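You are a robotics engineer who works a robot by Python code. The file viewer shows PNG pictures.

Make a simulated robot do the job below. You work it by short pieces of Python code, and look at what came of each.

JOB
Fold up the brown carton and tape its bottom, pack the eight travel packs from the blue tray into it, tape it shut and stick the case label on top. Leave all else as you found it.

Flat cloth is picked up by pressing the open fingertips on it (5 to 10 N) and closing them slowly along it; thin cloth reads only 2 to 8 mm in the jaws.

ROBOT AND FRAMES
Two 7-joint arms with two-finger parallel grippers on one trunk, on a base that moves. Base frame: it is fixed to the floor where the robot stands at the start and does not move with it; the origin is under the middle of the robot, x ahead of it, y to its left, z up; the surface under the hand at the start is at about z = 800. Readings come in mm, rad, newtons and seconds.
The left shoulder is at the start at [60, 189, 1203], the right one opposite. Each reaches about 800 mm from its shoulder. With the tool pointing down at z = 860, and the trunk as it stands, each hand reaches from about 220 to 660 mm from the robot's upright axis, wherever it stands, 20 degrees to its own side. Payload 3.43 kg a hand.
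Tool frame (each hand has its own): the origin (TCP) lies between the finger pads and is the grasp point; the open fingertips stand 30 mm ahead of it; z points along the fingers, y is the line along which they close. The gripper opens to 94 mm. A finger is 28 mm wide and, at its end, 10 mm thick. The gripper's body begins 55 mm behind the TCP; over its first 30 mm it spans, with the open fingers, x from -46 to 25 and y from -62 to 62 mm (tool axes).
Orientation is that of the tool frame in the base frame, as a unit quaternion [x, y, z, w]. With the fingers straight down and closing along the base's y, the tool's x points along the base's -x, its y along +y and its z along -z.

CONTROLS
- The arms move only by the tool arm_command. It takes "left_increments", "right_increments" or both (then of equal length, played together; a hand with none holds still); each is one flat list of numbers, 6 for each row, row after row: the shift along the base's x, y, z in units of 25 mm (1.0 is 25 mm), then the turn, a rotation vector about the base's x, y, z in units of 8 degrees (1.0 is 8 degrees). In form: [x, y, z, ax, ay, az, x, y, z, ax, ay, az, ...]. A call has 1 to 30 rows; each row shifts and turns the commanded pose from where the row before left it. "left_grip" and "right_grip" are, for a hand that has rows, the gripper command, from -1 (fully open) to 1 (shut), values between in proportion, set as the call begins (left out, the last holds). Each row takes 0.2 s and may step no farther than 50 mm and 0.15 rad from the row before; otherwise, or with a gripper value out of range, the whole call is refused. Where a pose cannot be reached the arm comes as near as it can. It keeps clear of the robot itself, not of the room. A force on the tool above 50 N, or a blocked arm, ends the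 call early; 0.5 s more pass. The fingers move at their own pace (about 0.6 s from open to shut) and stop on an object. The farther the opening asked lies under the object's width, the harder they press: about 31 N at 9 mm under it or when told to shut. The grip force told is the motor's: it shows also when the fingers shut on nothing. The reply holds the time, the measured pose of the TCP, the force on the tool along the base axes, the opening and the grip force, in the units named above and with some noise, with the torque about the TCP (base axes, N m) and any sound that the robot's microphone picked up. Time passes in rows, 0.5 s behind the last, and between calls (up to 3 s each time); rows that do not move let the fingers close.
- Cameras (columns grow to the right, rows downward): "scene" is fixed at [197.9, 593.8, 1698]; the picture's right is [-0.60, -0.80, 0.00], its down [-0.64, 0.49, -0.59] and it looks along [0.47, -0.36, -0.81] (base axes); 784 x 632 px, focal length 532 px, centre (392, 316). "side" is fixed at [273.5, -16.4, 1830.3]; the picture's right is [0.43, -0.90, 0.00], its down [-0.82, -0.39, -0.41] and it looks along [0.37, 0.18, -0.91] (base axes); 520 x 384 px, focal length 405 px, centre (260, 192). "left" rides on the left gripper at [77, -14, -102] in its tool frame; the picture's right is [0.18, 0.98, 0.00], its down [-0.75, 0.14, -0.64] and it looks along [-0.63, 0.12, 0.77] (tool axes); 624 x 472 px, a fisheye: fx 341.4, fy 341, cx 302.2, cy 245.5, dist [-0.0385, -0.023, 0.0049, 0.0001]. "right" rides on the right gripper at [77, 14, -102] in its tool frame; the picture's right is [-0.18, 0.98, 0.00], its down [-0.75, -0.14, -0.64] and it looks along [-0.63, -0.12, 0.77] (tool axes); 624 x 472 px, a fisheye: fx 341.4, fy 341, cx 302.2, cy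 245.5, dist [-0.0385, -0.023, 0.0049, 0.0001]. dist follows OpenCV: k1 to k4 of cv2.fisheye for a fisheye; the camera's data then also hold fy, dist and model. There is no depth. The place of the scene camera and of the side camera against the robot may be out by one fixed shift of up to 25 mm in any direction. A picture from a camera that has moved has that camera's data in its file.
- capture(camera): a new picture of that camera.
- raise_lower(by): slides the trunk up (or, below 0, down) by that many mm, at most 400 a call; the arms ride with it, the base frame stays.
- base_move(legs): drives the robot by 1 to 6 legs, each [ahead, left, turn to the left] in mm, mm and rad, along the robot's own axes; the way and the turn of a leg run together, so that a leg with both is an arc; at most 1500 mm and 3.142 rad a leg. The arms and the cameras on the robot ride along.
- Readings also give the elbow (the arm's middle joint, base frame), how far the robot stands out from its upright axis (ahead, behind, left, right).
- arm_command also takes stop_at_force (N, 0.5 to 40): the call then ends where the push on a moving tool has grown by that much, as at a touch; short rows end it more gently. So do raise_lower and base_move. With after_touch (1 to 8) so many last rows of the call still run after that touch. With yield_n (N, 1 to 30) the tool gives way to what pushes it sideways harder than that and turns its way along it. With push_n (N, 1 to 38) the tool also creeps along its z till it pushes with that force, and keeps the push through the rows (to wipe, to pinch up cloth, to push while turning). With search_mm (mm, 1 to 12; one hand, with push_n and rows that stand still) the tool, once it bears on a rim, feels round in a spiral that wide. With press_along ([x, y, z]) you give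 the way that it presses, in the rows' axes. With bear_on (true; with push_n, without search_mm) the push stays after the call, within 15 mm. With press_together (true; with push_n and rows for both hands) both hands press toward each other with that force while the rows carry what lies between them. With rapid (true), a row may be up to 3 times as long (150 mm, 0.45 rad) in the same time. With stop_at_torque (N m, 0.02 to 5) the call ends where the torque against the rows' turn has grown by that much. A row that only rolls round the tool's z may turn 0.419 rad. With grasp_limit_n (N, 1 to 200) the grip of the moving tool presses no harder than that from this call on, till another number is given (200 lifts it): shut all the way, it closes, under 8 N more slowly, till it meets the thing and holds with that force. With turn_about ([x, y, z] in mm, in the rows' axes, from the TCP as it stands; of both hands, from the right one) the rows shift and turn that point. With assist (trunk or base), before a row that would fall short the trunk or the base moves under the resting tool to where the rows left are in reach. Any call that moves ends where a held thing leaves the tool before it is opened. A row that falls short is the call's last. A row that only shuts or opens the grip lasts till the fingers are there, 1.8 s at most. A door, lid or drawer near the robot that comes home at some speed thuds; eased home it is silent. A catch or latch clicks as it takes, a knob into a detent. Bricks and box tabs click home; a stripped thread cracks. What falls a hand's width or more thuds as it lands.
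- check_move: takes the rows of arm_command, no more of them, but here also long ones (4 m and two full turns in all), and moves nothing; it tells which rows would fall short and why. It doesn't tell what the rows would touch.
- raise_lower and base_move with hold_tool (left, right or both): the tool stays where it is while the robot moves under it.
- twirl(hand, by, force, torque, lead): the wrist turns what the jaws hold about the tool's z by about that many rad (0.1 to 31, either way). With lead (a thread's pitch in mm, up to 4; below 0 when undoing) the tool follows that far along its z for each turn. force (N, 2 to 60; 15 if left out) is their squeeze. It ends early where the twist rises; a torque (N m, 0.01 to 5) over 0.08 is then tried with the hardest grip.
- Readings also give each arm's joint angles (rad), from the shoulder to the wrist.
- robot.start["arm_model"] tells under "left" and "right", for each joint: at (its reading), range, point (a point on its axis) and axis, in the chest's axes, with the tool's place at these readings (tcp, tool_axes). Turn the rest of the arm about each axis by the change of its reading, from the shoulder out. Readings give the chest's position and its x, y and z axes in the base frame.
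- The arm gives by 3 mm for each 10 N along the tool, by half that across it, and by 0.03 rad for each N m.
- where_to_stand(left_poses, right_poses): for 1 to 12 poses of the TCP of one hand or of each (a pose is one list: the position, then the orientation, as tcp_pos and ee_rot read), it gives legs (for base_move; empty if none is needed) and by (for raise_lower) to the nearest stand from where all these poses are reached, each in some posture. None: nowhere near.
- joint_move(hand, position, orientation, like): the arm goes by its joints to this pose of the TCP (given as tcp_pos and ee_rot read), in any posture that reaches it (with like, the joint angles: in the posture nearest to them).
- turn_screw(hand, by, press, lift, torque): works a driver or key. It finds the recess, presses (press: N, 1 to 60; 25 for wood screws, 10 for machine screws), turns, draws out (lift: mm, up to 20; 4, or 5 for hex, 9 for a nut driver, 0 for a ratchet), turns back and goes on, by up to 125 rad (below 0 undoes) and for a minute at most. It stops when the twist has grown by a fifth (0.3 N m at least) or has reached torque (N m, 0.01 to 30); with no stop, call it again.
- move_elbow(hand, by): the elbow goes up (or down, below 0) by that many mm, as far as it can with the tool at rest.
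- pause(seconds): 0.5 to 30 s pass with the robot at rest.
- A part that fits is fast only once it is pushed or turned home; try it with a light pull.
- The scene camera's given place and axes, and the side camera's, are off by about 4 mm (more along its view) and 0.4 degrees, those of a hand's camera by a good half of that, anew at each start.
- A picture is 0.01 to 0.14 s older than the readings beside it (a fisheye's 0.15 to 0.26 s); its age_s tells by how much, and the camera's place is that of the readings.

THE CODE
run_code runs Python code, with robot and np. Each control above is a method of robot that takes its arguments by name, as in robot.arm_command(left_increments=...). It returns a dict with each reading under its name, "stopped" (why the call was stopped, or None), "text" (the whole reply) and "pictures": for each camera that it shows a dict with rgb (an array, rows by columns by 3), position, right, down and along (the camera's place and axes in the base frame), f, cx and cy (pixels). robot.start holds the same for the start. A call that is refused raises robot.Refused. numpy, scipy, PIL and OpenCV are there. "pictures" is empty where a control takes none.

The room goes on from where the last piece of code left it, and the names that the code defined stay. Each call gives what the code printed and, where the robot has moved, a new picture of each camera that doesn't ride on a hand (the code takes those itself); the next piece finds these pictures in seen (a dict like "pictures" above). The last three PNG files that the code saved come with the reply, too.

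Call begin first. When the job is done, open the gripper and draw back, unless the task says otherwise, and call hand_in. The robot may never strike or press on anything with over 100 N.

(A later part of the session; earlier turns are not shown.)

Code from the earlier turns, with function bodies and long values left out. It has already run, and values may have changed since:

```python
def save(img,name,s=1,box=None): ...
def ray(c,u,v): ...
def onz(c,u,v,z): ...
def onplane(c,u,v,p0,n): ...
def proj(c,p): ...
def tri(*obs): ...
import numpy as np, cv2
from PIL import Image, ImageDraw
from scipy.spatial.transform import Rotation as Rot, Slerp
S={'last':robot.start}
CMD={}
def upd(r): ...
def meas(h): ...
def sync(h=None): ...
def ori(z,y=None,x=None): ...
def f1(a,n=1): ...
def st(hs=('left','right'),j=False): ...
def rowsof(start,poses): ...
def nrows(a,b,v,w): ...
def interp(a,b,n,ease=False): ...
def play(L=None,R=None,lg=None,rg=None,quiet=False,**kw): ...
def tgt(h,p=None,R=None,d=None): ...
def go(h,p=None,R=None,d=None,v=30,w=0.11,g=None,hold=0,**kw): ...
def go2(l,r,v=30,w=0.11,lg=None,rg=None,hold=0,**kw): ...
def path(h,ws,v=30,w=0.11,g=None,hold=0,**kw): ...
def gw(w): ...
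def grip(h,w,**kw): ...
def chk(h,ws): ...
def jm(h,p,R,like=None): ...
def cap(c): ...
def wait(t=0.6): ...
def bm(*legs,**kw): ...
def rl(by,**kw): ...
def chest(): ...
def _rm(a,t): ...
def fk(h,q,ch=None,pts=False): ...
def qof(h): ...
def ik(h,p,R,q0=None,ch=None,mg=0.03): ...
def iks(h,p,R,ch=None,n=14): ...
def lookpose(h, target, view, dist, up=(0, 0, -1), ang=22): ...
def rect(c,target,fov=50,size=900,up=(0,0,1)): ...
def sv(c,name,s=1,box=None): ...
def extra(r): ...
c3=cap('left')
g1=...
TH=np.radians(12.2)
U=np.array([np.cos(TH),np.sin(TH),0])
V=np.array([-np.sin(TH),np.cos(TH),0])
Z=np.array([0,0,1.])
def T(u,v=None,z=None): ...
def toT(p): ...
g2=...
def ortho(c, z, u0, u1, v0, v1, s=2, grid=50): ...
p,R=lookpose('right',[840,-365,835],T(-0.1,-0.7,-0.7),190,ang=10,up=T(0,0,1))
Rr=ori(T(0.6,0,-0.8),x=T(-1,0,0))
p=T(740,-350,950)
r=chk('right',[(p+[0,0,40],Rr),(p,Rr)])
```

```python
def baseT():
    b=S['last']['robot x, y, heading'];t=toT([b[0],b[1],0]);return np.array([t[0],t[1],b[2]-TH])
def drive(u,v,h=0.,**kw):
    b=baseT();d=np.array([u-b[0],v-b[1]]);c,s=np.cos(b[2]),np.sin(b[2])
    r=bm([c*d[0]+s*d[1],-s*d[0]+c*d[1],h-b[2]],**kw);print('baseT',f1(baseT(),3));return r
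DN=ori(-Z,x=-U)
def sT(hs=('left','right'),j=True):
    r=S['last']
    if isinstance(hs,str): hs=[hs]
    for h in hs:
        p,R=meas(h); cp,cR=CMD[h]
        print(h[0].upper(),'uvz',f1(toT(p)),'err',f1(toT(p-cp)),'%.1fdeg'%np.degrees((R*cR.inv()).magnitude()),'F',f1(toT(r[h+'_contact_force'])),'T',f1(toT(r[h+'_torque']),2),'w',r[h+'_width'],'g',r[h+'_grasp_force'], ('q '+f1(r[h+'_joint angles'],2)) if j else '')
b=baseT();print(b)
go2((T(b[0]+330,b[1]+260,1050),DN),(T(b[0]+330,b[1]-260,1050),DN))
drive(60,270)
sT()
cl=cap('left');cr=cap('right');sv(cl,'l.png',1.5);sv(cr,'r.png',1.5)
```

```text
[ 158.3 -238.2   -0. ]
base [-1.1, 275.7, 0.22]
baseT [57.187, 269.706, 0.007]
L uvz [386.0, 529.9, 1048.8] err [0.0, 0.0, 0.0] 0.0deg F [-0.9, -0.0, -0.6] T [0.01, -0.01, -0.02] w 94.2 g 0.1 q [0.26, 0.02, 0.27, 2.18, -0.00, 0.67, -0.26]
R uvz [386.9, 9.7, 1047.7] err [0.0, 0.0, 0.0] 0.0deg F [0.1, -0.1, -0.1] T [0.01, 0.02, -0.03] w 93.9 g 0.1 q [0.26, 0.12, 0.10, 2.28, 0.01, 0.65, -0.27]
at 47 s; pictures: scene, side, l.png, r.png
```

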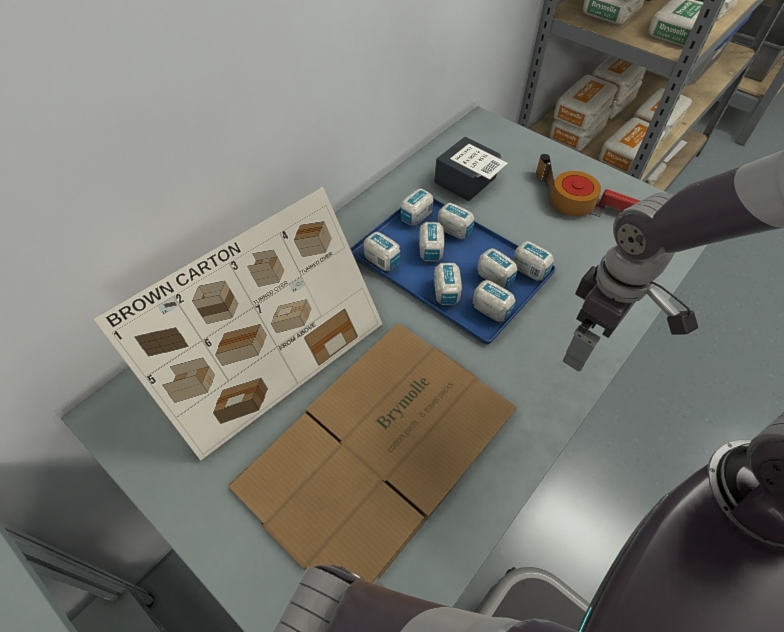

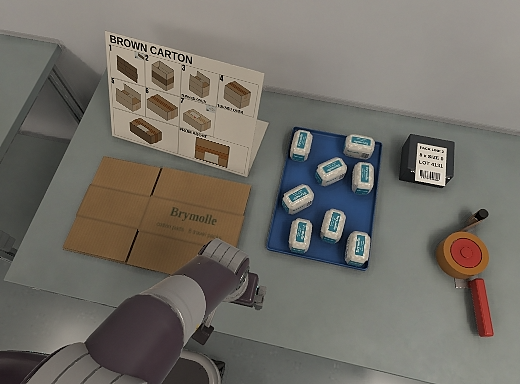

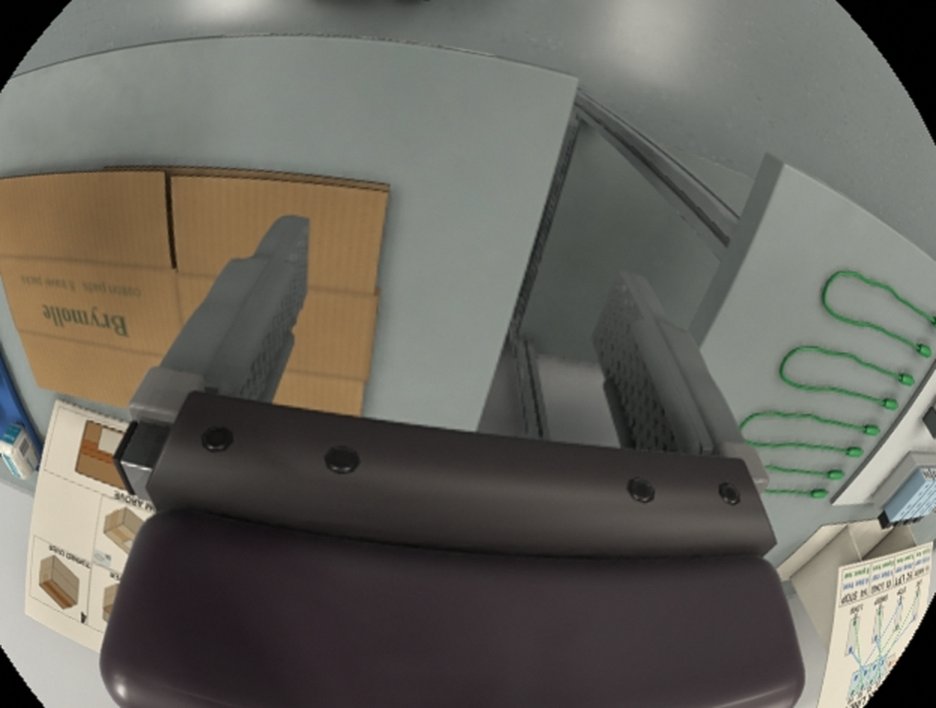

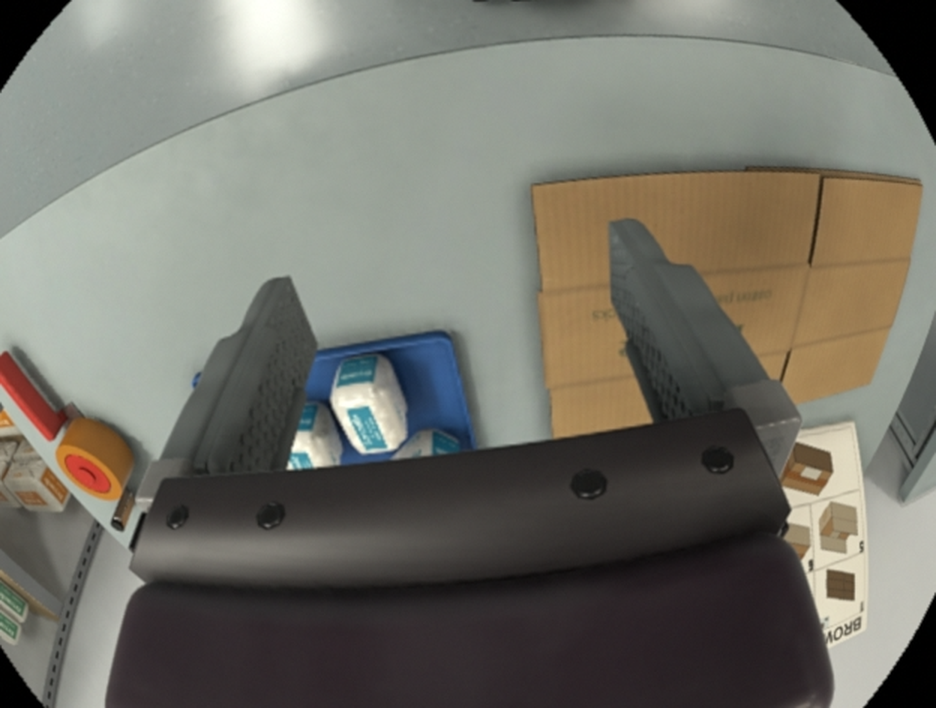

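```python
def touch(h,d,F=3,v=4,**kw):
    r=go(h,d=d,v=v,stop_at_force=F,**kw);return r
go('right',T(390,60,880),DN,g=1)
go('right',T(390,60,845),DN)
r=touch('right',[0,0,-25]);sT('right')
go('right',d=[0,0,30])
go('right',T(575,300,870),DN);go('right',d=[0,0,-12])
r=touch('right',[0,0,-28],F=2,v=2);sT('right')
wait(0.6);sT('right')
```

```text
>> stopped in row 7 (right hand): the force on the tool changed by as much as was asked; the commanded pose now lies on the row's line, as far along as the tool got
  STOPPED: stopped in row 7 (right hand): the force on the tool changed by as much as was asked; the commanded pose now lies on the row's line, as far along as the tool got
R uvz [391.5, 61.4, 829.6] err [0.0, 0.0, 0.0] 0.0deg F [0.8, -0.1, 0.3] T [0.01, 0.01, 0.02] w 0.2 g 21.9 q [0.07, 0.67, 0.45, 2.09, 0.01, -0.07, -0.07]
  >> stopped in row 9 (right hand): the force on the tool changed by as much as was asked; the commanded pose now lies on the row's line, as far along as the tool got
  STOPPED: stopped in row 9 (right hand): the force on the tool changed by as much as was asked; the commanded pose now lies on the row's line, as far along as the tool got
R uvz [575.0, 300.4, 843.1] err [0.0, 0.0, 0.0] 0.0deg F [-0.6, -0.5, 0.6] T [0.01, -0.00, 0.02] w 0.2 g 21.5 q [-0.44, 1.14, 0.07, 1.24, -0.00, 0.69, 0.45]
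R uvz [575.0, 300.4, 843.1] err [0.0, 0.0, 0.0] 0.0deg F [-0.1, -0.2, -0.1] T [0.01, 0.01, -0.01] w 0.2 g 22.3 q [-0.44, 1.14, 0.07, 1.24, -0.00, 0.69, 0.45]
at 59 s; pictures: scene, side
```

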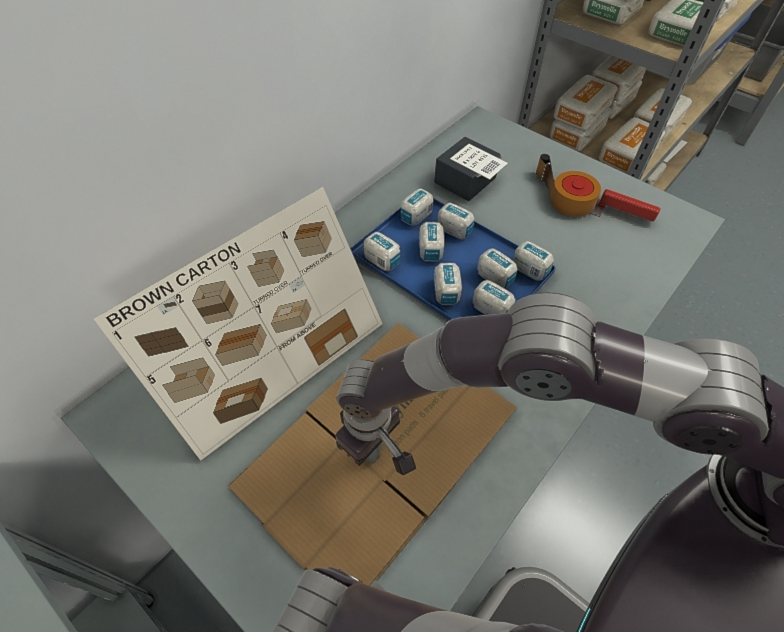

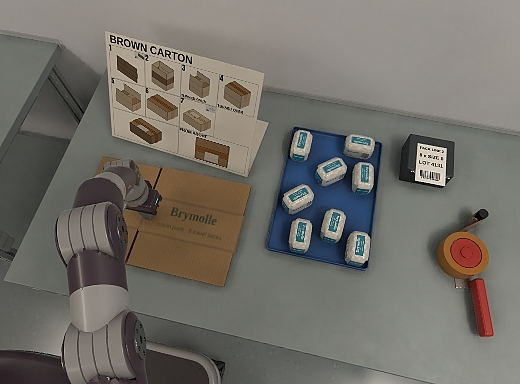

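```python
def extra(r):
    known=('time:','left_','right_','trunk travel','robot x','stands out','chest ','left joints allow','right joints allow','at ','stopped in row')
    t=[l for l in r['text'].split('\n') if not l.startswith(known)]
    if t: print('  >>',' | '.join(t))
go('right',d=[0,0,50],g=-1)
Rr=ori(T(0.8,0.15,-0.55),x=-Z)
p=T(470,220,880)
print(ik('right',p,Rr))
r=chk('right',[(p+[0,0,20],Rr),(p,Rr)])
if 'every row' in r['text']:
    go('right',p+[0,0,20],Rr);go('right',p,Rr);sT('right')
    c4=cap('right');print(toT(c4['position']));sv(c4,'r.png',2)
```

```text
(array([-0.5,  0.6,  0.8,  2. ,  0.3, -1.2,  0.1]), np.float64(0.0012128404310195358))
right hand would fall short: row 1, 2 (row 1: joint 3, 7 at its end (1 is at the shoulder); short by 8.0 mm and 0.052 rad; another posture of the arm reaches the last pose; with assist the robot looks for a place from which the rows are in reach)
at 60 s; pictures: scene, side
```

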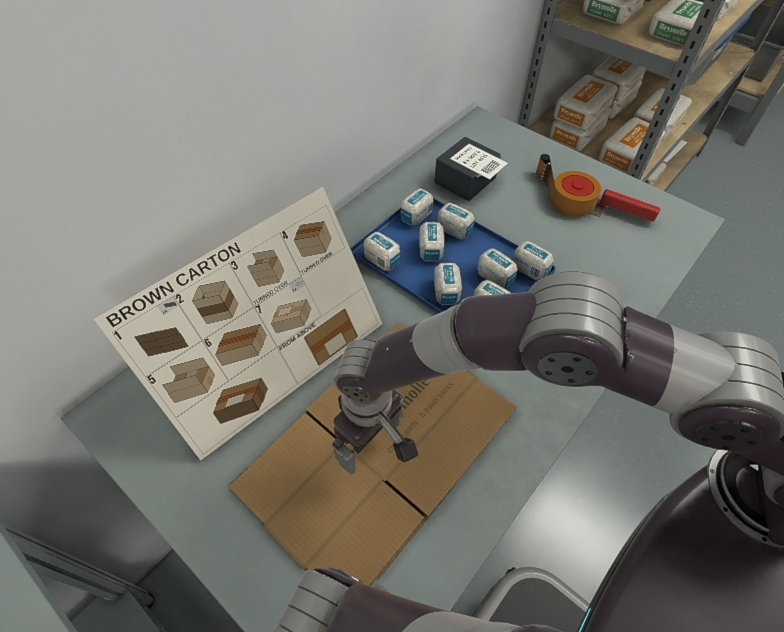

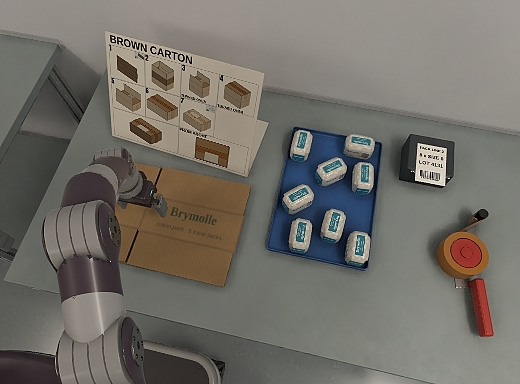

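```python
def handpts(h,p,R,w=94):
    s=1 if h=='right' else -1
    P_=[[x,y*(w/2+10),30] for x in(-14,14) for y in(-1,1)]+[[x,y,z] for x in(-46,25) for y in(-62,62) for z in(-55,-85)]+[[77+a,14*s+b,-102+c] for a in(-20,25) for b in(-22,22) for c in(-28,15)]+[[a,b,-135] for a in(-40,40) for b in(-40,40)]
    return p+R.apply(np.array(P_,float))
def jpath(h,p,R,q1=None,v=30,w=0.11):
    q0=qof(h);ch=chest()
    q1,e=ik(h,np.array(p,float),R,q0 if q1 is None else np.array(q1,float))
    assert e<3,('ik',e,q1)
    ts=np.linspace(0,1,121);F=[fk(h,q0+(q1-q0)*t,ch) for t in ts]
    d0=CMD[h][0]-F[0][0];r0=(CMD[h][1]*Rot.from_matrix(F[0][1]).inv()).as_rotvec()
    PS=[(f[0]+d0*(1-t),Rot.from_rotvec(r0*(1-t))*Rot.from_matrix(f[1])) for f,t in zip(F,ts)]
    PS[-1]=(np.array(p,float),R)
    dq=np.abs(q1-q0).max()/120
    cost=np.r_[0,np.cumsum([max(np.linalg.norm(b[0]-a[0])/v,(b[1]*a[1].inv()).magnitude()/w,dq/0.14) for a,b in zip(PS,PS[1:])])]
    n=max(1,int(np.ceil(cost[-1])))
    idx=[int(np.argmin(np.abs(cost-cost[-1]*(i+1)/n))) for i in range(n)];idx[-1]=120
    return [PS[i] for i in idx],q1
def gj(h,p,R,q1=None,v=30,w=0.11,zmin=815,g=None,dry=False):
    ps,q1=jpath(h,p,R,q1,v,w)
    H=np.array([toT(handpts(h,*x)) for x in ps]).reshape(-1,3)
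    on=H[H[:,0]>320]
    print('gj',h,len(ps),'rows q1',f1(q1,2),'hand box',f1(H.min(0),0),f1(H.max(0),0))
    if dry: return ps
    assert len(on)==0 or on[:,2].min()>zmin,'too low'
    return play(L=ps,lg=g) if h=='left' else play(R=ps,rg=g)
gj('right',p+[0,0,20],Rr);sT('right')
go('right',p,Rr);sT('right')
c4=cap('right');print(toT(c4['position']));sv(c4,'r.png',2)
```

```text
gj right 14 rows q1 [-0.53, 0.53, 0.79, 2.05, 0.31, -1.19, 0.08] hand box [301, 144, 806] [615, 370, 1019]
Traceback (most recent call last):
  File "code17", line 27, in <module>
    gj('right',p+[0,0,20],Rr);sT('right')
    ~~^^^^^^^^^^^^^^^^^^^^^^^
  File "code17", line 25, in gj
    assert len(on)==0 or on[:,2].min()>zmin,'too low'
           ^^^^^^^^^^^^^^^^^^^^^^^^^^^^^^^^
AssertionError: too low
at 60 s; pictures: none, as the robot has not moved
```

```python
go('right',d=[0,0,50])
gj('right',p+[0,0,60],Rr);sT('right')
go('right',p,Rr);sT('right')
c4=cap('right');print(toT(c4['position']));sv(c4,'r.png',2)
```

```text
gj right 14 rows q1 [-0.53, 0.39, 0.74, 2.15, 0.32, -1.11, 0.05] hand box [301, 144, 854] [616, 373, 1069]
R uvz [468.7, 218.0, 940.9] err [-1.3, -2.0, 0.9] 0.1deg F [-0.1, -0.1, -0.3] T [0.02, -0.01, -0.03] w 94.0 g 0.2 q [-0.52, 0.41, 0.70, 2.19, 0.31, -1.13, 0.06]
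R uvz [470.8, 219.1, 880.2] err [0.8, -0.9, 0.2] 0.1deg F [-1.1, -0.6, -0.9] T [-0.04, -0.00, 0.01] w 94.0 g 0.0 q [-0.53, 0.61, 0.79, 2.01, 0.30, -1.24, 0.10]
[341.9 210.  873.7]
at 65 s; pictures: scene, side, r.png
```

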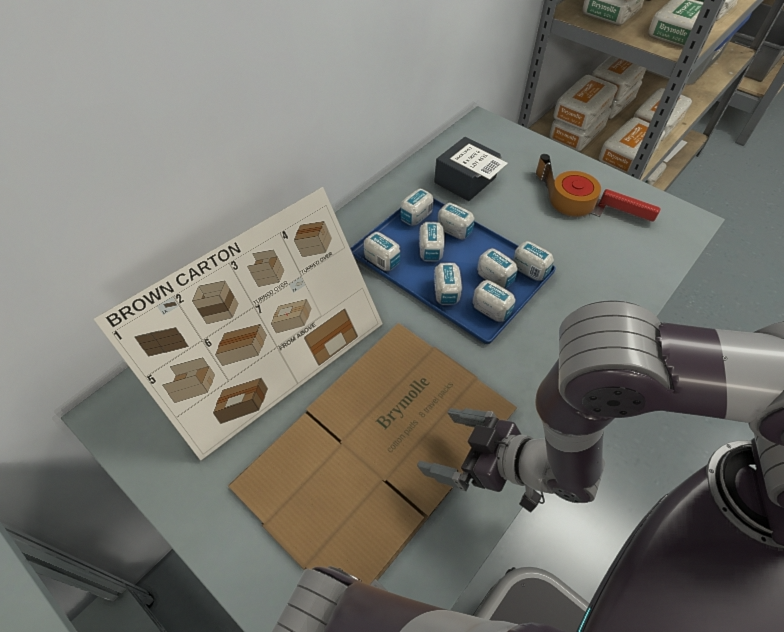

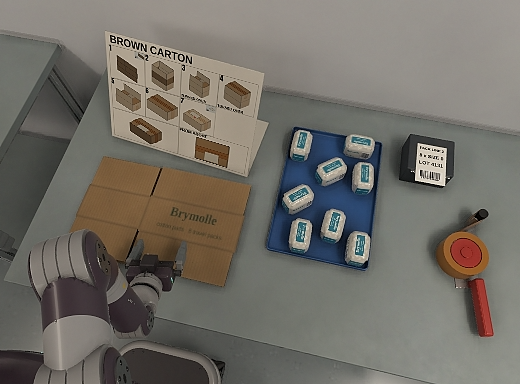

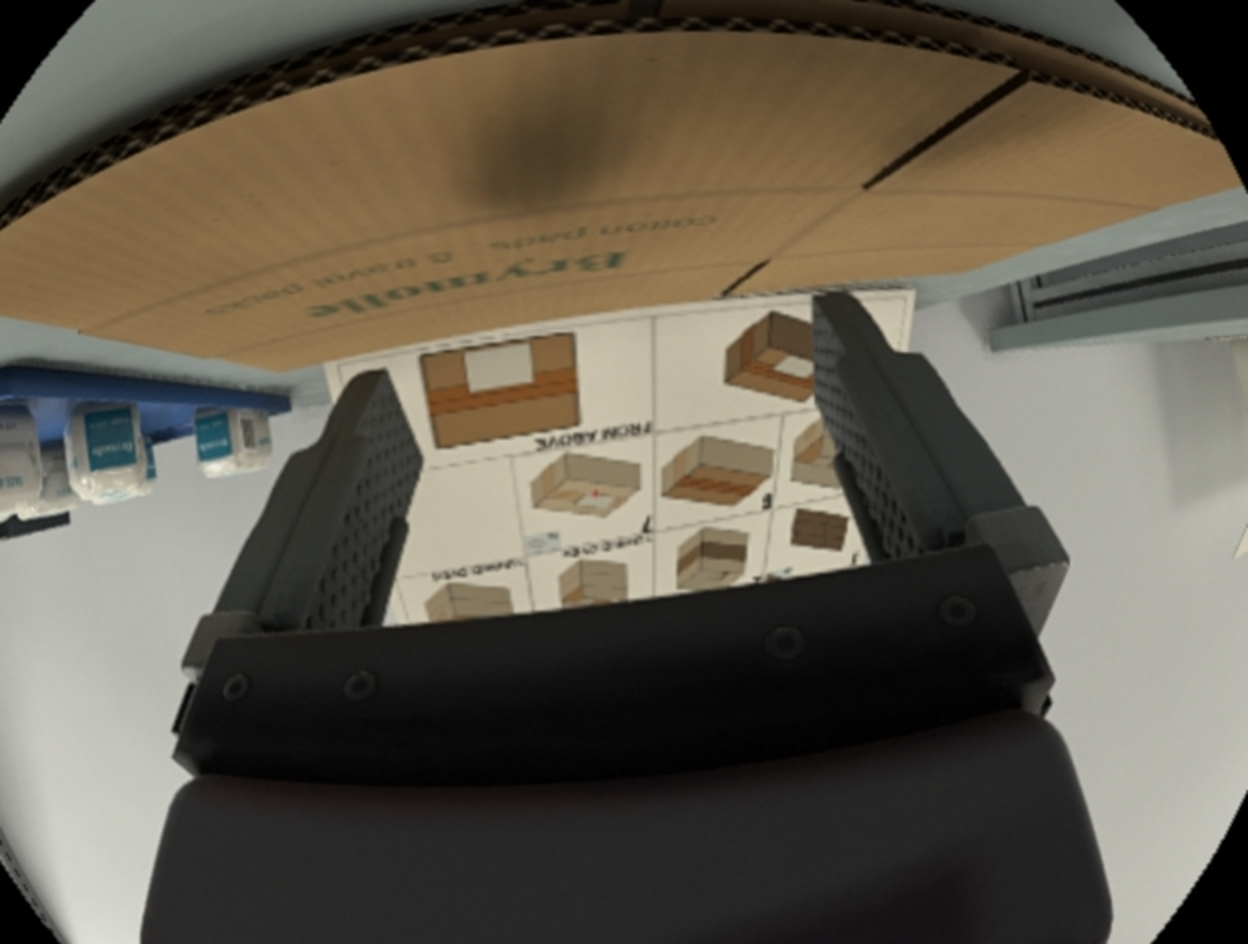

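```python
drive(-40,270)
print(toT(CMD['right'][0]))
go('right',T(385,250,850),Rr);sT('right')
c5=cap('right');print(toT(c5['position']))
sv(rect(c5,T(435,275,806),fov=110,size=(1600,400)),'a.png')
def front(c,u,v0,v1,z0,z1,s=3):
    vv=v1-np.arange(int((v1-v0)*s))/s;zz=z1-np.arange(int((z1-z0)*s))/s
    B,A=np.meshgrid(vv,zz);m=proj(c,u*U+B[...,None]*V+A[...,None]*Z).astype(np.float32)
    return cv2.remap(c['rgb'],m[...,0],m[...,1],cv2.INTER_CUBIC)
for a,bb in [((532/1.5,184/1.5),None)]: print(toT(onz(cr,*a,808)))
print(toT(onz(cl,389/1.5,184/1.5,808)),tri((cl,389/1.5,184/1.5),(cr,921/1.5,185/1.5)))
save(ortho(c3,811,400,760,20,540,2.5,20),'b.png')
```

```text
base [-92.9, 252.0, 0.211]
baseT [-37.548, 265.941, -0.002]
[370.1 215.5 879.7]
R uvz [387.4, 250.4, 850.0] err [2.4, 0.4, 0.0] 0.2deg F [0.2, -0.0, 1.1] T [-0.01, 0.00, -0.02] w 94.0 g 0.0 q [-0.61, 0.74, 0.76, 1.86, 0.38, -1.18, 0.10]
[259.2 240.7 843.7]
[436.7  57.5 808. ]
[433.4 492.5 808. ] (array([326.2, 573.8, 800.2]), array([3.6, 3.6]))
at 67 s; pictures: scene, side, a.png, b.png
```

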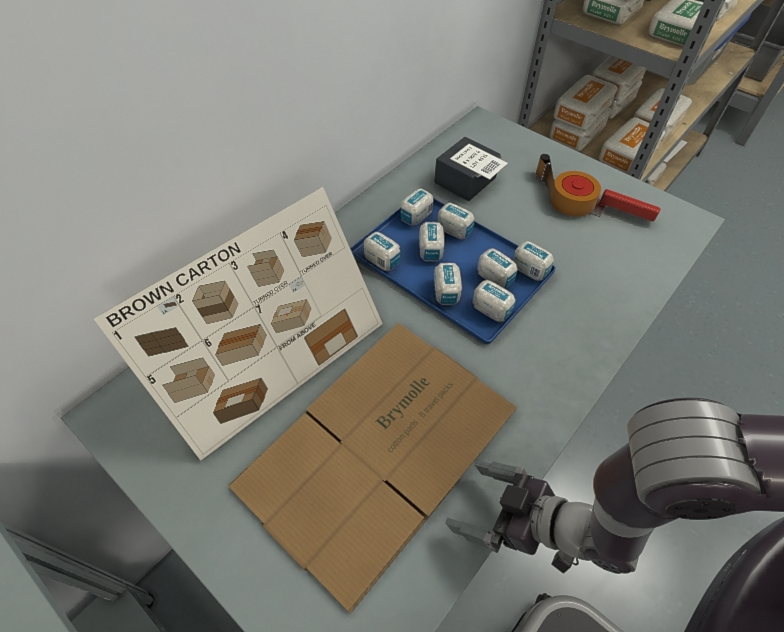

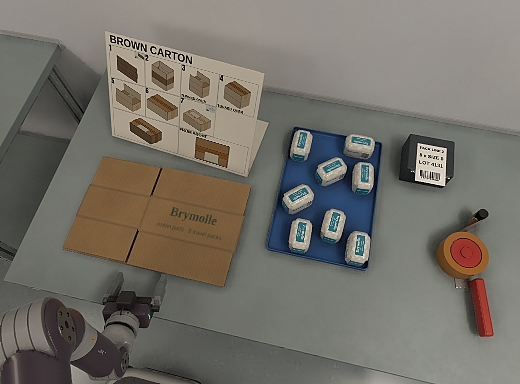

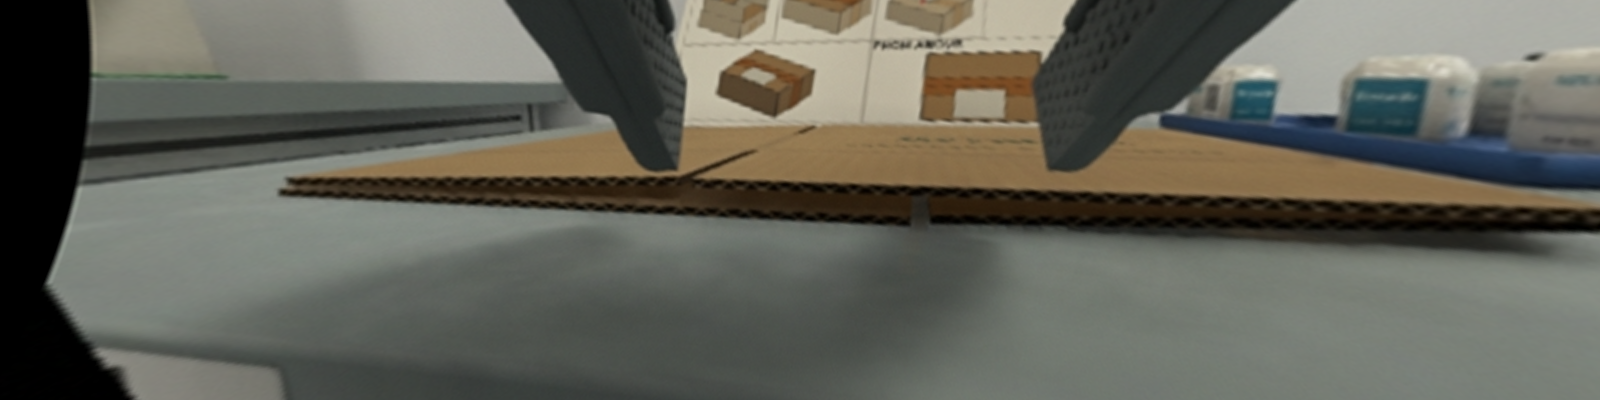

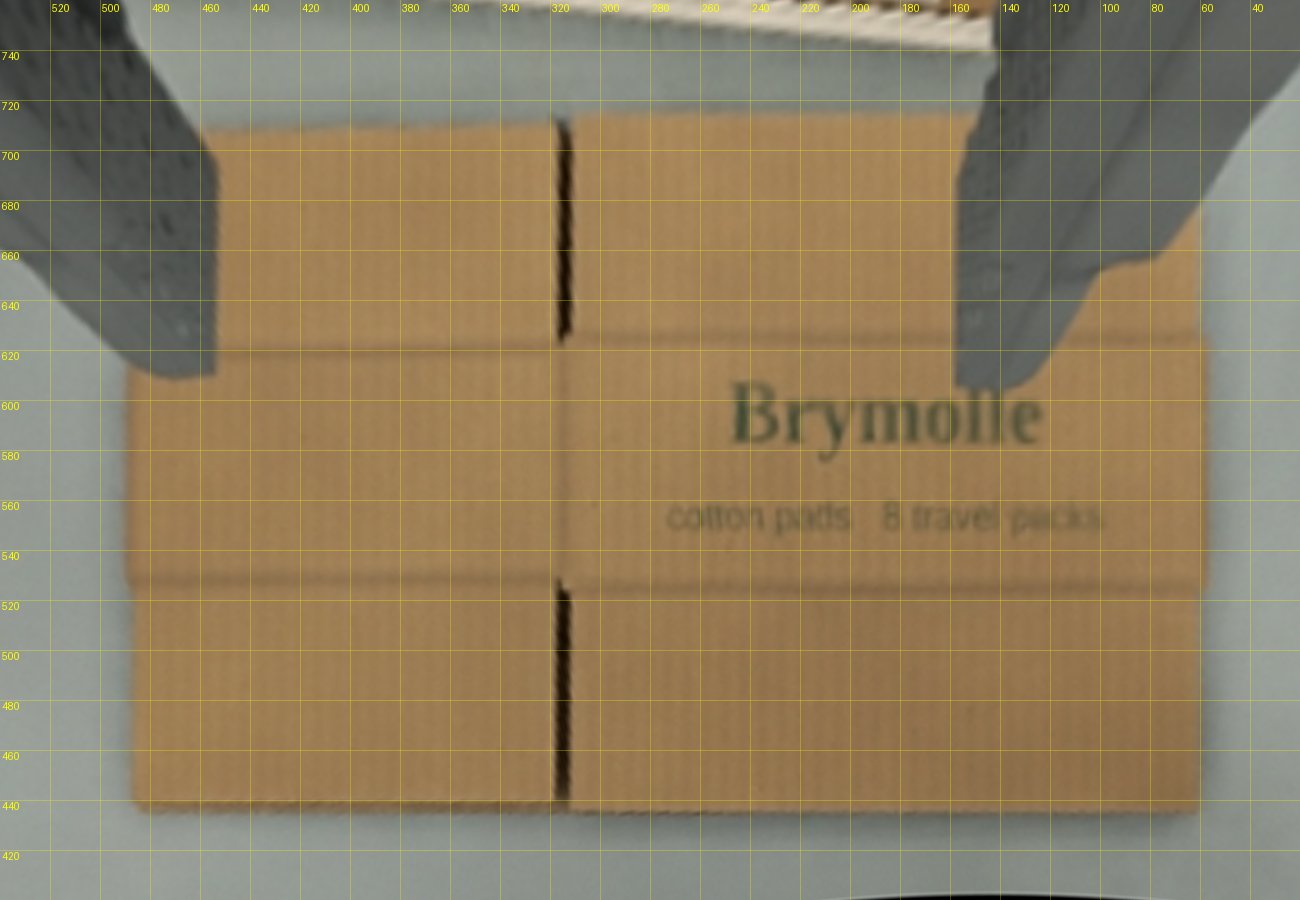

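```python
go('right',d=[0,0,100])
gj('right',T(380,60,980),DN)
drive(60,270)
Rl=ori(T(0.1,-0.9,-0.35),x=-Z)
print(toT(CMD['right'][0]),toT(CMD['left'][0]))
go('right',T(460,80,1000),DN)
gj('left',T(460,300,990),Rl);sT()
h1=cap('left');pr1=meas('right')
go('right',R=ori(-Z,x=-V));sT()
h2=cap('left');pr2=meas('right')
def toolview(c,pose,ax,off,rng=(-120,120,-200,45),s=4):
    a=np.arange(rng[0],rng[1],1/s);z=np.arange(rng[2],rng[3],1/s);A,B=np.meshgrid(a,z)
    pts=np.stack([A,0*A+off,B],-1) if ax=='x' else np.stack([0*A+off,A,B],-1)
    W=pose[0]+pts@pose[1].as_matrix().T;m=proj(c,W).astype(np.float32)
    im=Image.fromarray(cv2.remap(c['rgb'],m[...,0],m[...,1],cv2.INTER_CUBIC));d=ImageDraw.Draw(im,'RGBA')
    for x in range(rng[0],rng[1],20): d.line([((x-rng[0])*s,0),((x-rng[0])*s,im.height)],fill=(255,255,0,70));d.text(((x-rng[0])*s,0),str(x),fill=(255,0,0,255))
    for x in range(rng[2],rng[3],20): d.line([(0,(x-rng[2])*s),(im.width,(x-rng[2])*s)],fill=(255,255,0,70));d.text((0,(x-rng[2])*s),str(x),fill=(255,0,0,255))
    return np.array(im)
save(toolview(h1,pr1,'x',50),'a.png');save(toolview(h2,pr2,'y',-12),'b.png')
```

```text
gj right 12 rows q1 [0.05, 0.39, 0.29, 1.90, -0.00, 0.57, -0.05] hand box [224, -2, 897] [443, 304, 1115]
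base [-2.4, 277.2, 0.215]
baseT [56.233, 271.447, 0.002]
[479.   66.6 980.1] [ 386.6  533.3 1048.6]
Traceback (most recent call last):
  File "code20", line 8, in <module>
    gj('left',T(460,300,990),Rl);sT()
    ~~^^^^^^^^^^^^^^^^^^^^^^^^^^
  File "code17", line 20, in gj
    ps,q1=jpath(h,p,R,q1,v,w)
          ~~~~~^^^^^^^^^^^^^^
  File "code17", line 9, in jpath
    assert e<3,('ik',e,q1)
           ^^^
AssertionError: ('ik', np.float64(75.55267225025705), array([-0.1,  0. ,  1.1,  1.6,  1.6,  0.9, -2.7]))
at 74 s; pictures: scene, side
```

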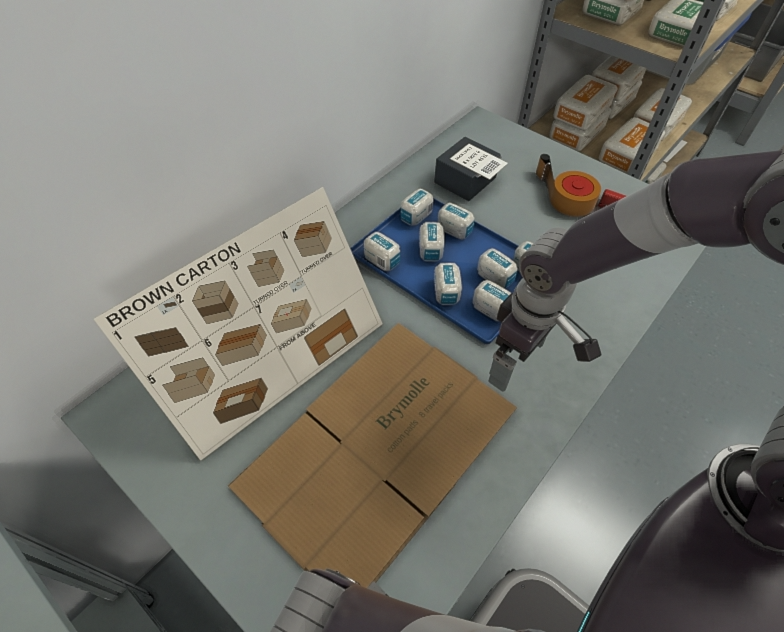

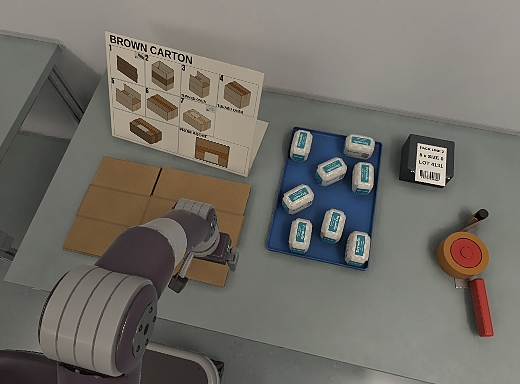

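```python
for q in iks('left',T(460,300,990),Rl,n=20): print(f1(q,2))
Rl2=ori(T(0.1,-0.7,-0.7),x=V)
for q in iks('left',T(460,300,990),Rl2,n=20): print('45',f1(q,2))
print(ik('left',T(460,300,990),Rl2))
```

```text
[0.09, 0.67, 0.34, 2.00, -1.61, -1.20, 0.15]
45 [-0.05, 0.51, 0.20, 2.12, -1.69, -0.78, 0.23]
45 [-0.05, 0.53, 0.17, 2.14, 1.46, 0.78, -2.92]
45 [-0.05, -0.28, 1.54, 1.16, 1.09, 0.91, -2.37]
(array([-0. , -0. ,  1.1,  1.5,  1.2,  0.8, -2.6]), np.float64(0.0022923336529818423))
at 74 s; pictures: none, as the robot has not moved
```

```python
Rl2=ori(T(0.1,-0.85,-0.5),x=-Z)
q,e=ik('left',T(460,300,1010),Rl2,np.array([0.05,0.6,0.3,2.05,-1.65,-1.0,0.2]));print(f1(q,2),e)
jm('left',T(460,300,1010),Rl2,like=q);sT()
h1=cap('left');pr1=meas('right')
go('right',R=ori(-Z,x=-V));sT()
h2=cap('left');pr2=meas('right')
def toolview(c,pose,ax,off,rng=(-120,120,-200,45),s=4):
    a=np.arange(rng[0],rng[1],1/s);z=np.arange(rng[2],rng[3],1/s);A,B=np.meshgrid(a,z)
    pts=np.stack([A,0*A+off,B],-1) if ax=='x' else np.stack([0*A+off,A,B],-1)
    W=pose[0]+pts@pose[1].as_matrix().T;m=proj(c,W).astype(np.float32)
    im=Image.fromarray(cv2.remap(c['rgb'],m[...,0],m[...,1],cv2.INTER_CUBIC));d=ImageDraw.Draw(im,'RGBA')
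    for x in range(rng[0],rng[1],20): d.line([((x-rng[0])*s,0),((x-rng[0])*s,im.height)],fill=(255,255,0,70));d.text(((x-rng[0])*s,0),str(x),fill=(255,0,0,255))
    for x in range(rng[2],rng[3],20): d.line([(0,(x-rng[2])*s),(im.width,(x-rng[2])*s)],fill=(255,255,0,70));d.text((0,(x-rng[2])*s),str(x),fill=(255,0,0,255))
    return np.array(im)
save(toolview(h1,pr1,'x',50),'a.png');save(toolview(h2,pr2,'y',-12),'b.png')
```

```text
[0.05, 0.54, 0.27, 2.08, -1.65, -1.04, 0.29] 6.528603562688287e-05
L uvz [459.6, 300.2, 1010.1] err [-0.4, 0.2, 0.1] 0.2deg F [1.0, -0.6, 0.4] T [-0.03, -0.00, -0.03] w 94.2 g 0.2 q [0.04, 0.50, 0.34, 2.05, -1.65, -1.04, 0.29]
R uvz [459.4, 78.9, 999.6] err [-0.6, -1.1, -0.4] 0.2deg F [0.2, -0.9, 0.3] T [0.01, -0.01, 0.02] w 94.0 g 0.1 q [0.01, 0.27, 0.34, 1.94, 0.00, 0.59, -0.01]
L uvz [460.0, 300.2, 1010.0] err [0.0, 0.2, 0.0] 0.2deg F [-0.8, -0.0, 0.2] T [0.02, 0.03, 0.03] w 94.2 g 0.0 q [0.04, 0.50, 0.34, 2.05, -1.65, -1.04, 0.29]
R uvz [460.4, 78.9, 1000.8] err [0.4, -1.1, 0.8] 0.3deg F [-0.1, -0.2, -0.4] T [0.05, 0.02, -0.01] w 94.0 g 0.0 q [0.01, 0.26, 0.36, 1.93, -0.01, 0.60, -1.58]
at 80 s; pictures: scene, side, a.png, b.png
```

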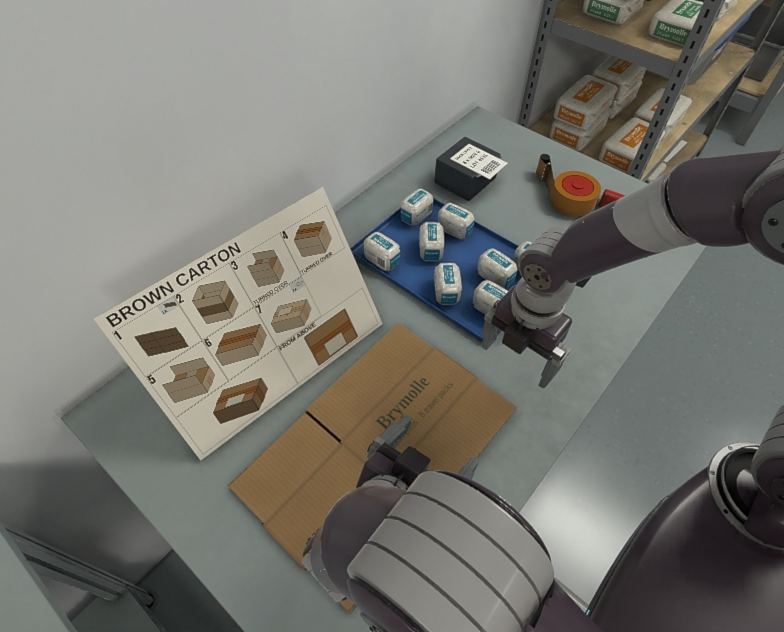

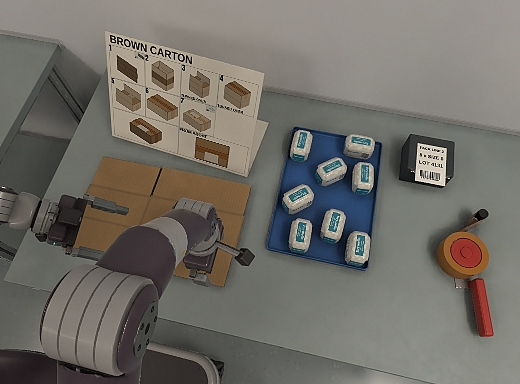

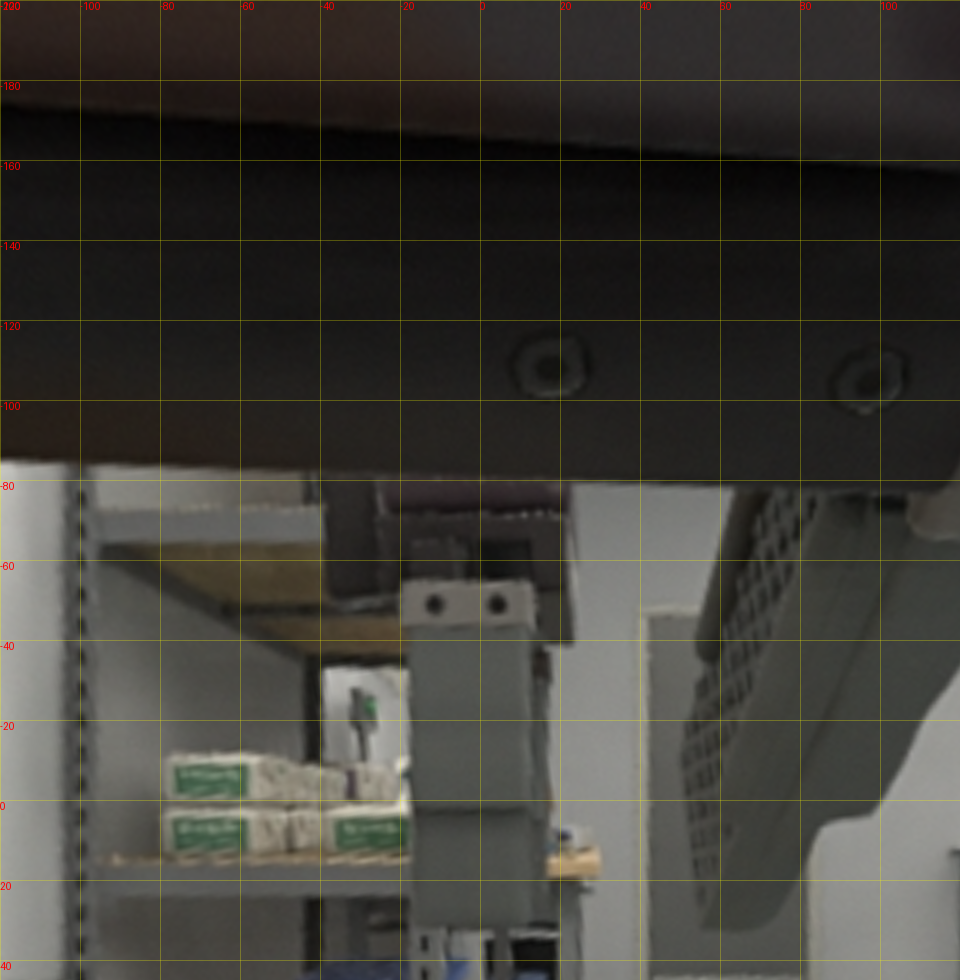

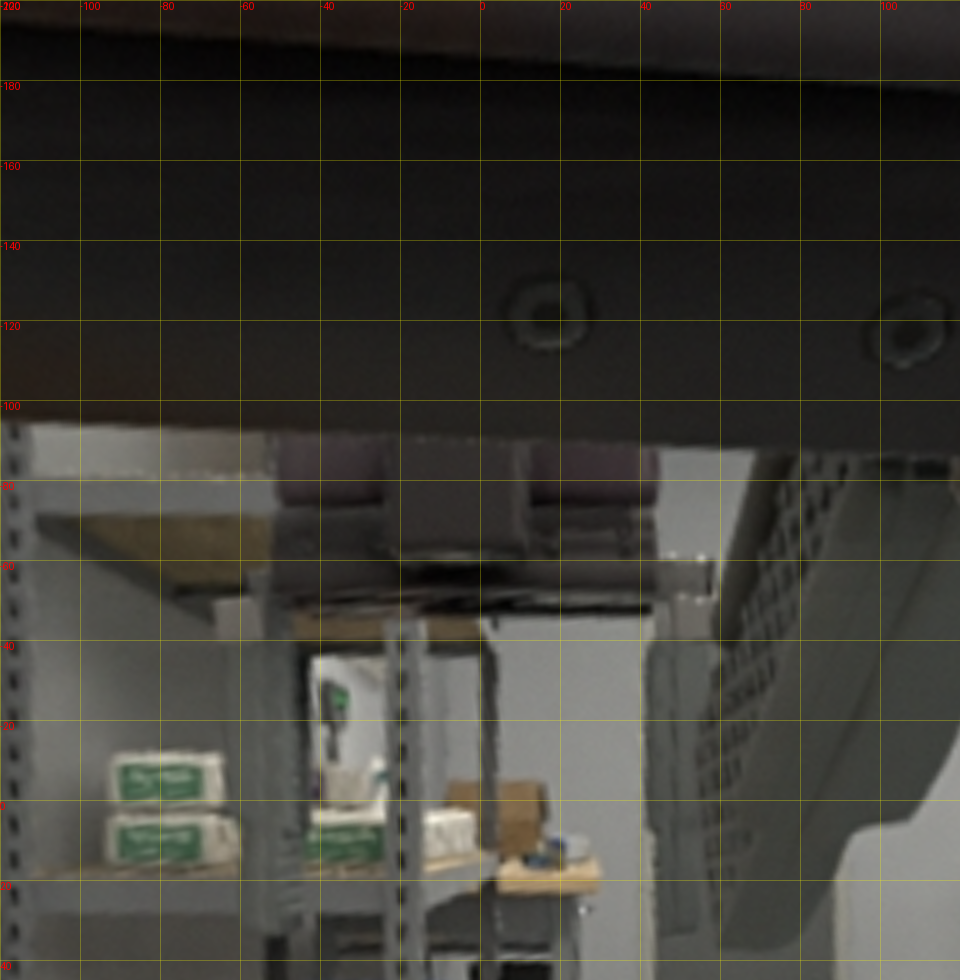

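```python
RL=ori(-Z,x=V);RR=ori(-Z,x=-V)
q,e=ik('left',T(470,500,1000),RL,np.array([0.05,0.3,0.3,1.95,0,0.6,-1.6]));print(f1(q,2),e)
jm('left',T(470,500,1000),RL,like=q)
drive(120,272)
go2((T(575,520,900),RL),(T(575,28,900),RR),lg=gw(50),rg=gw(50));sT()
cl=cap('left');cr=cap('right')
save(np.hstack([ortho(cl,805,480,680,420,560,3,20),ortho(cr,811,480,680,0,140,3,20)]),'a.png')
```

```text
[0.12, 0.33, 0.29, 1.92, 0.00, 0.61, -1.69] 8.52039989667679e-05
base [63.6, 288.7, 0.208]
baseT [123.173, 268.740, -0.005]
L uvz [576.5, 519.3, 898.5] err [1.5, -0.7, -1.5] 0.2deg F [-0.3, -0.5, 0.0] T [-0.03, -0.01, 0.00] w 49.6 g 0.0 q [0.15, 0.62, 0.39, 1.67, 0.01, 0.46, -1.73]
R uvz [576.3, 29.2, 900.2] err [1.3, 1.2, 0.2] 0.4deg F [-0.1, -0.2, -0.5] T [0.04, 0.01, 0.00] w 49.7 g 0.0 q [0.14, 0.60, 0.43, 1.64, -0.01, 0.48, -1.70]
at 85 s; pictures: scene, side, a.png
```

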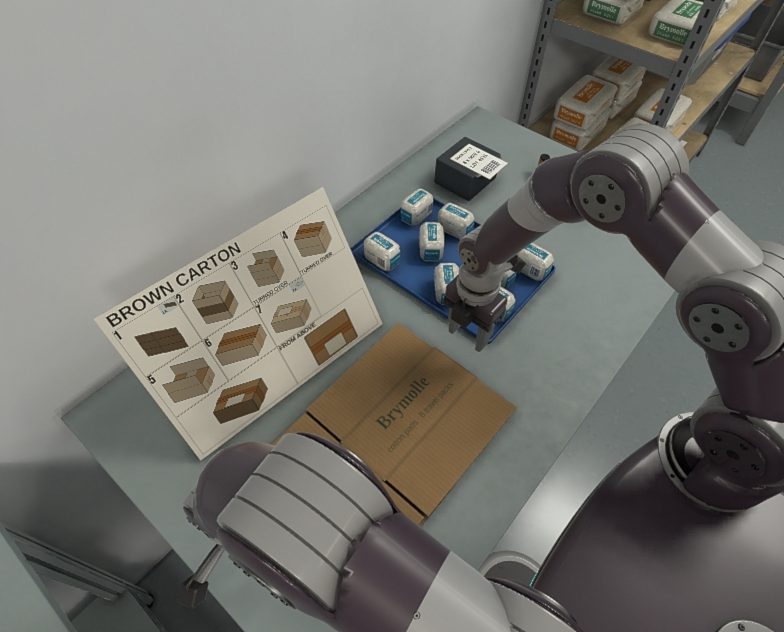

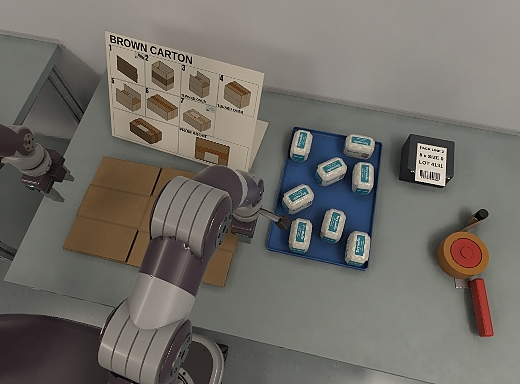

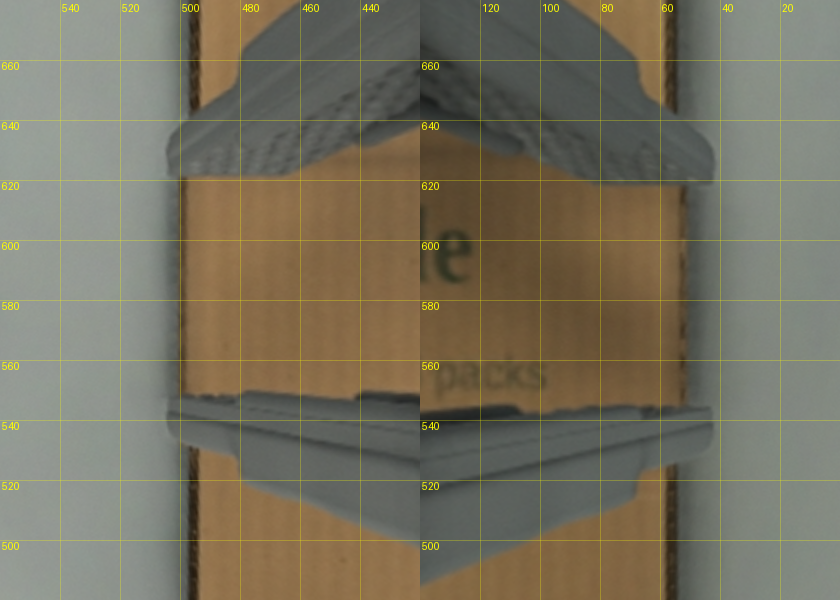

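```python
go2((T(575,526,850),RL),(T(575,28,850),RR))
for h in('left','right'):
    touch(h,[0,0,-24],F=3,v=3);sT(h);go(h,d=[0,0,0.7])
cl=cap('left');cr=cap('right')
save(np.hstack([ortho(cl,805,480,680,420,560,3,20),ortho(cr,811,480,680,0,140,3,20)]),'a.png')
sT()
```

```text
STOPPED: stopped in row 8 (left hand): the force on the tool changed by as much as was asked; the commanded pose now lies on the row's line, as far along as the tool got
L uvz [575.9, 524.3, 831.1] err [0.0, 0.0, 0.0] 0.0deg F [1.3, -1.0, -0.5] T [0.01, -0.00, -0.02] w 49.6 g 0.0 q [0.16, 0.79, 0.44, 1.57, 0.01, 0.34, -1.74]
  STOPPED: stopped in row 8 (right hand): the force on the tool changed by as much as was asked; the commanded pose now lies on the row's line, as far along as the tool got
R uvz [577.5, 28.9, 830.9] err [0.0, 0.0, 0.0] 0.0deg F [-0.9, 0.8, -0.1] T [0.00, 0.02, 0.03] w 49.7 g 0.1 q [0.14, 0.77, 0.48, 1.54, -0.01, 0.35, -1.70]
L uvz [576.0, 524.3, 831.3] err [0.1, -0.0, -0.5] 0.2deg F [-1.5, -1.1, 0.7] T [-0.01, 0.03, -0.02] w 49.6 g 0.1 q [0.16, 0.79, 0.44, 1.57, 0.01, 0.34, -1.74]
R uvz [577.4, 28.9, 830.9] err [-0.1, 0.0, -0.7] 0.0deg F [-0.1, -1.0, 1.3] T [-0.01, 0.00, -0.02] w 49.7 g 0.0 q [0.14, 0.77, 0.48, 1.54, -0.01, 0.35, -1.70]
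at 91 s; pictures: scene, side, a.png
```

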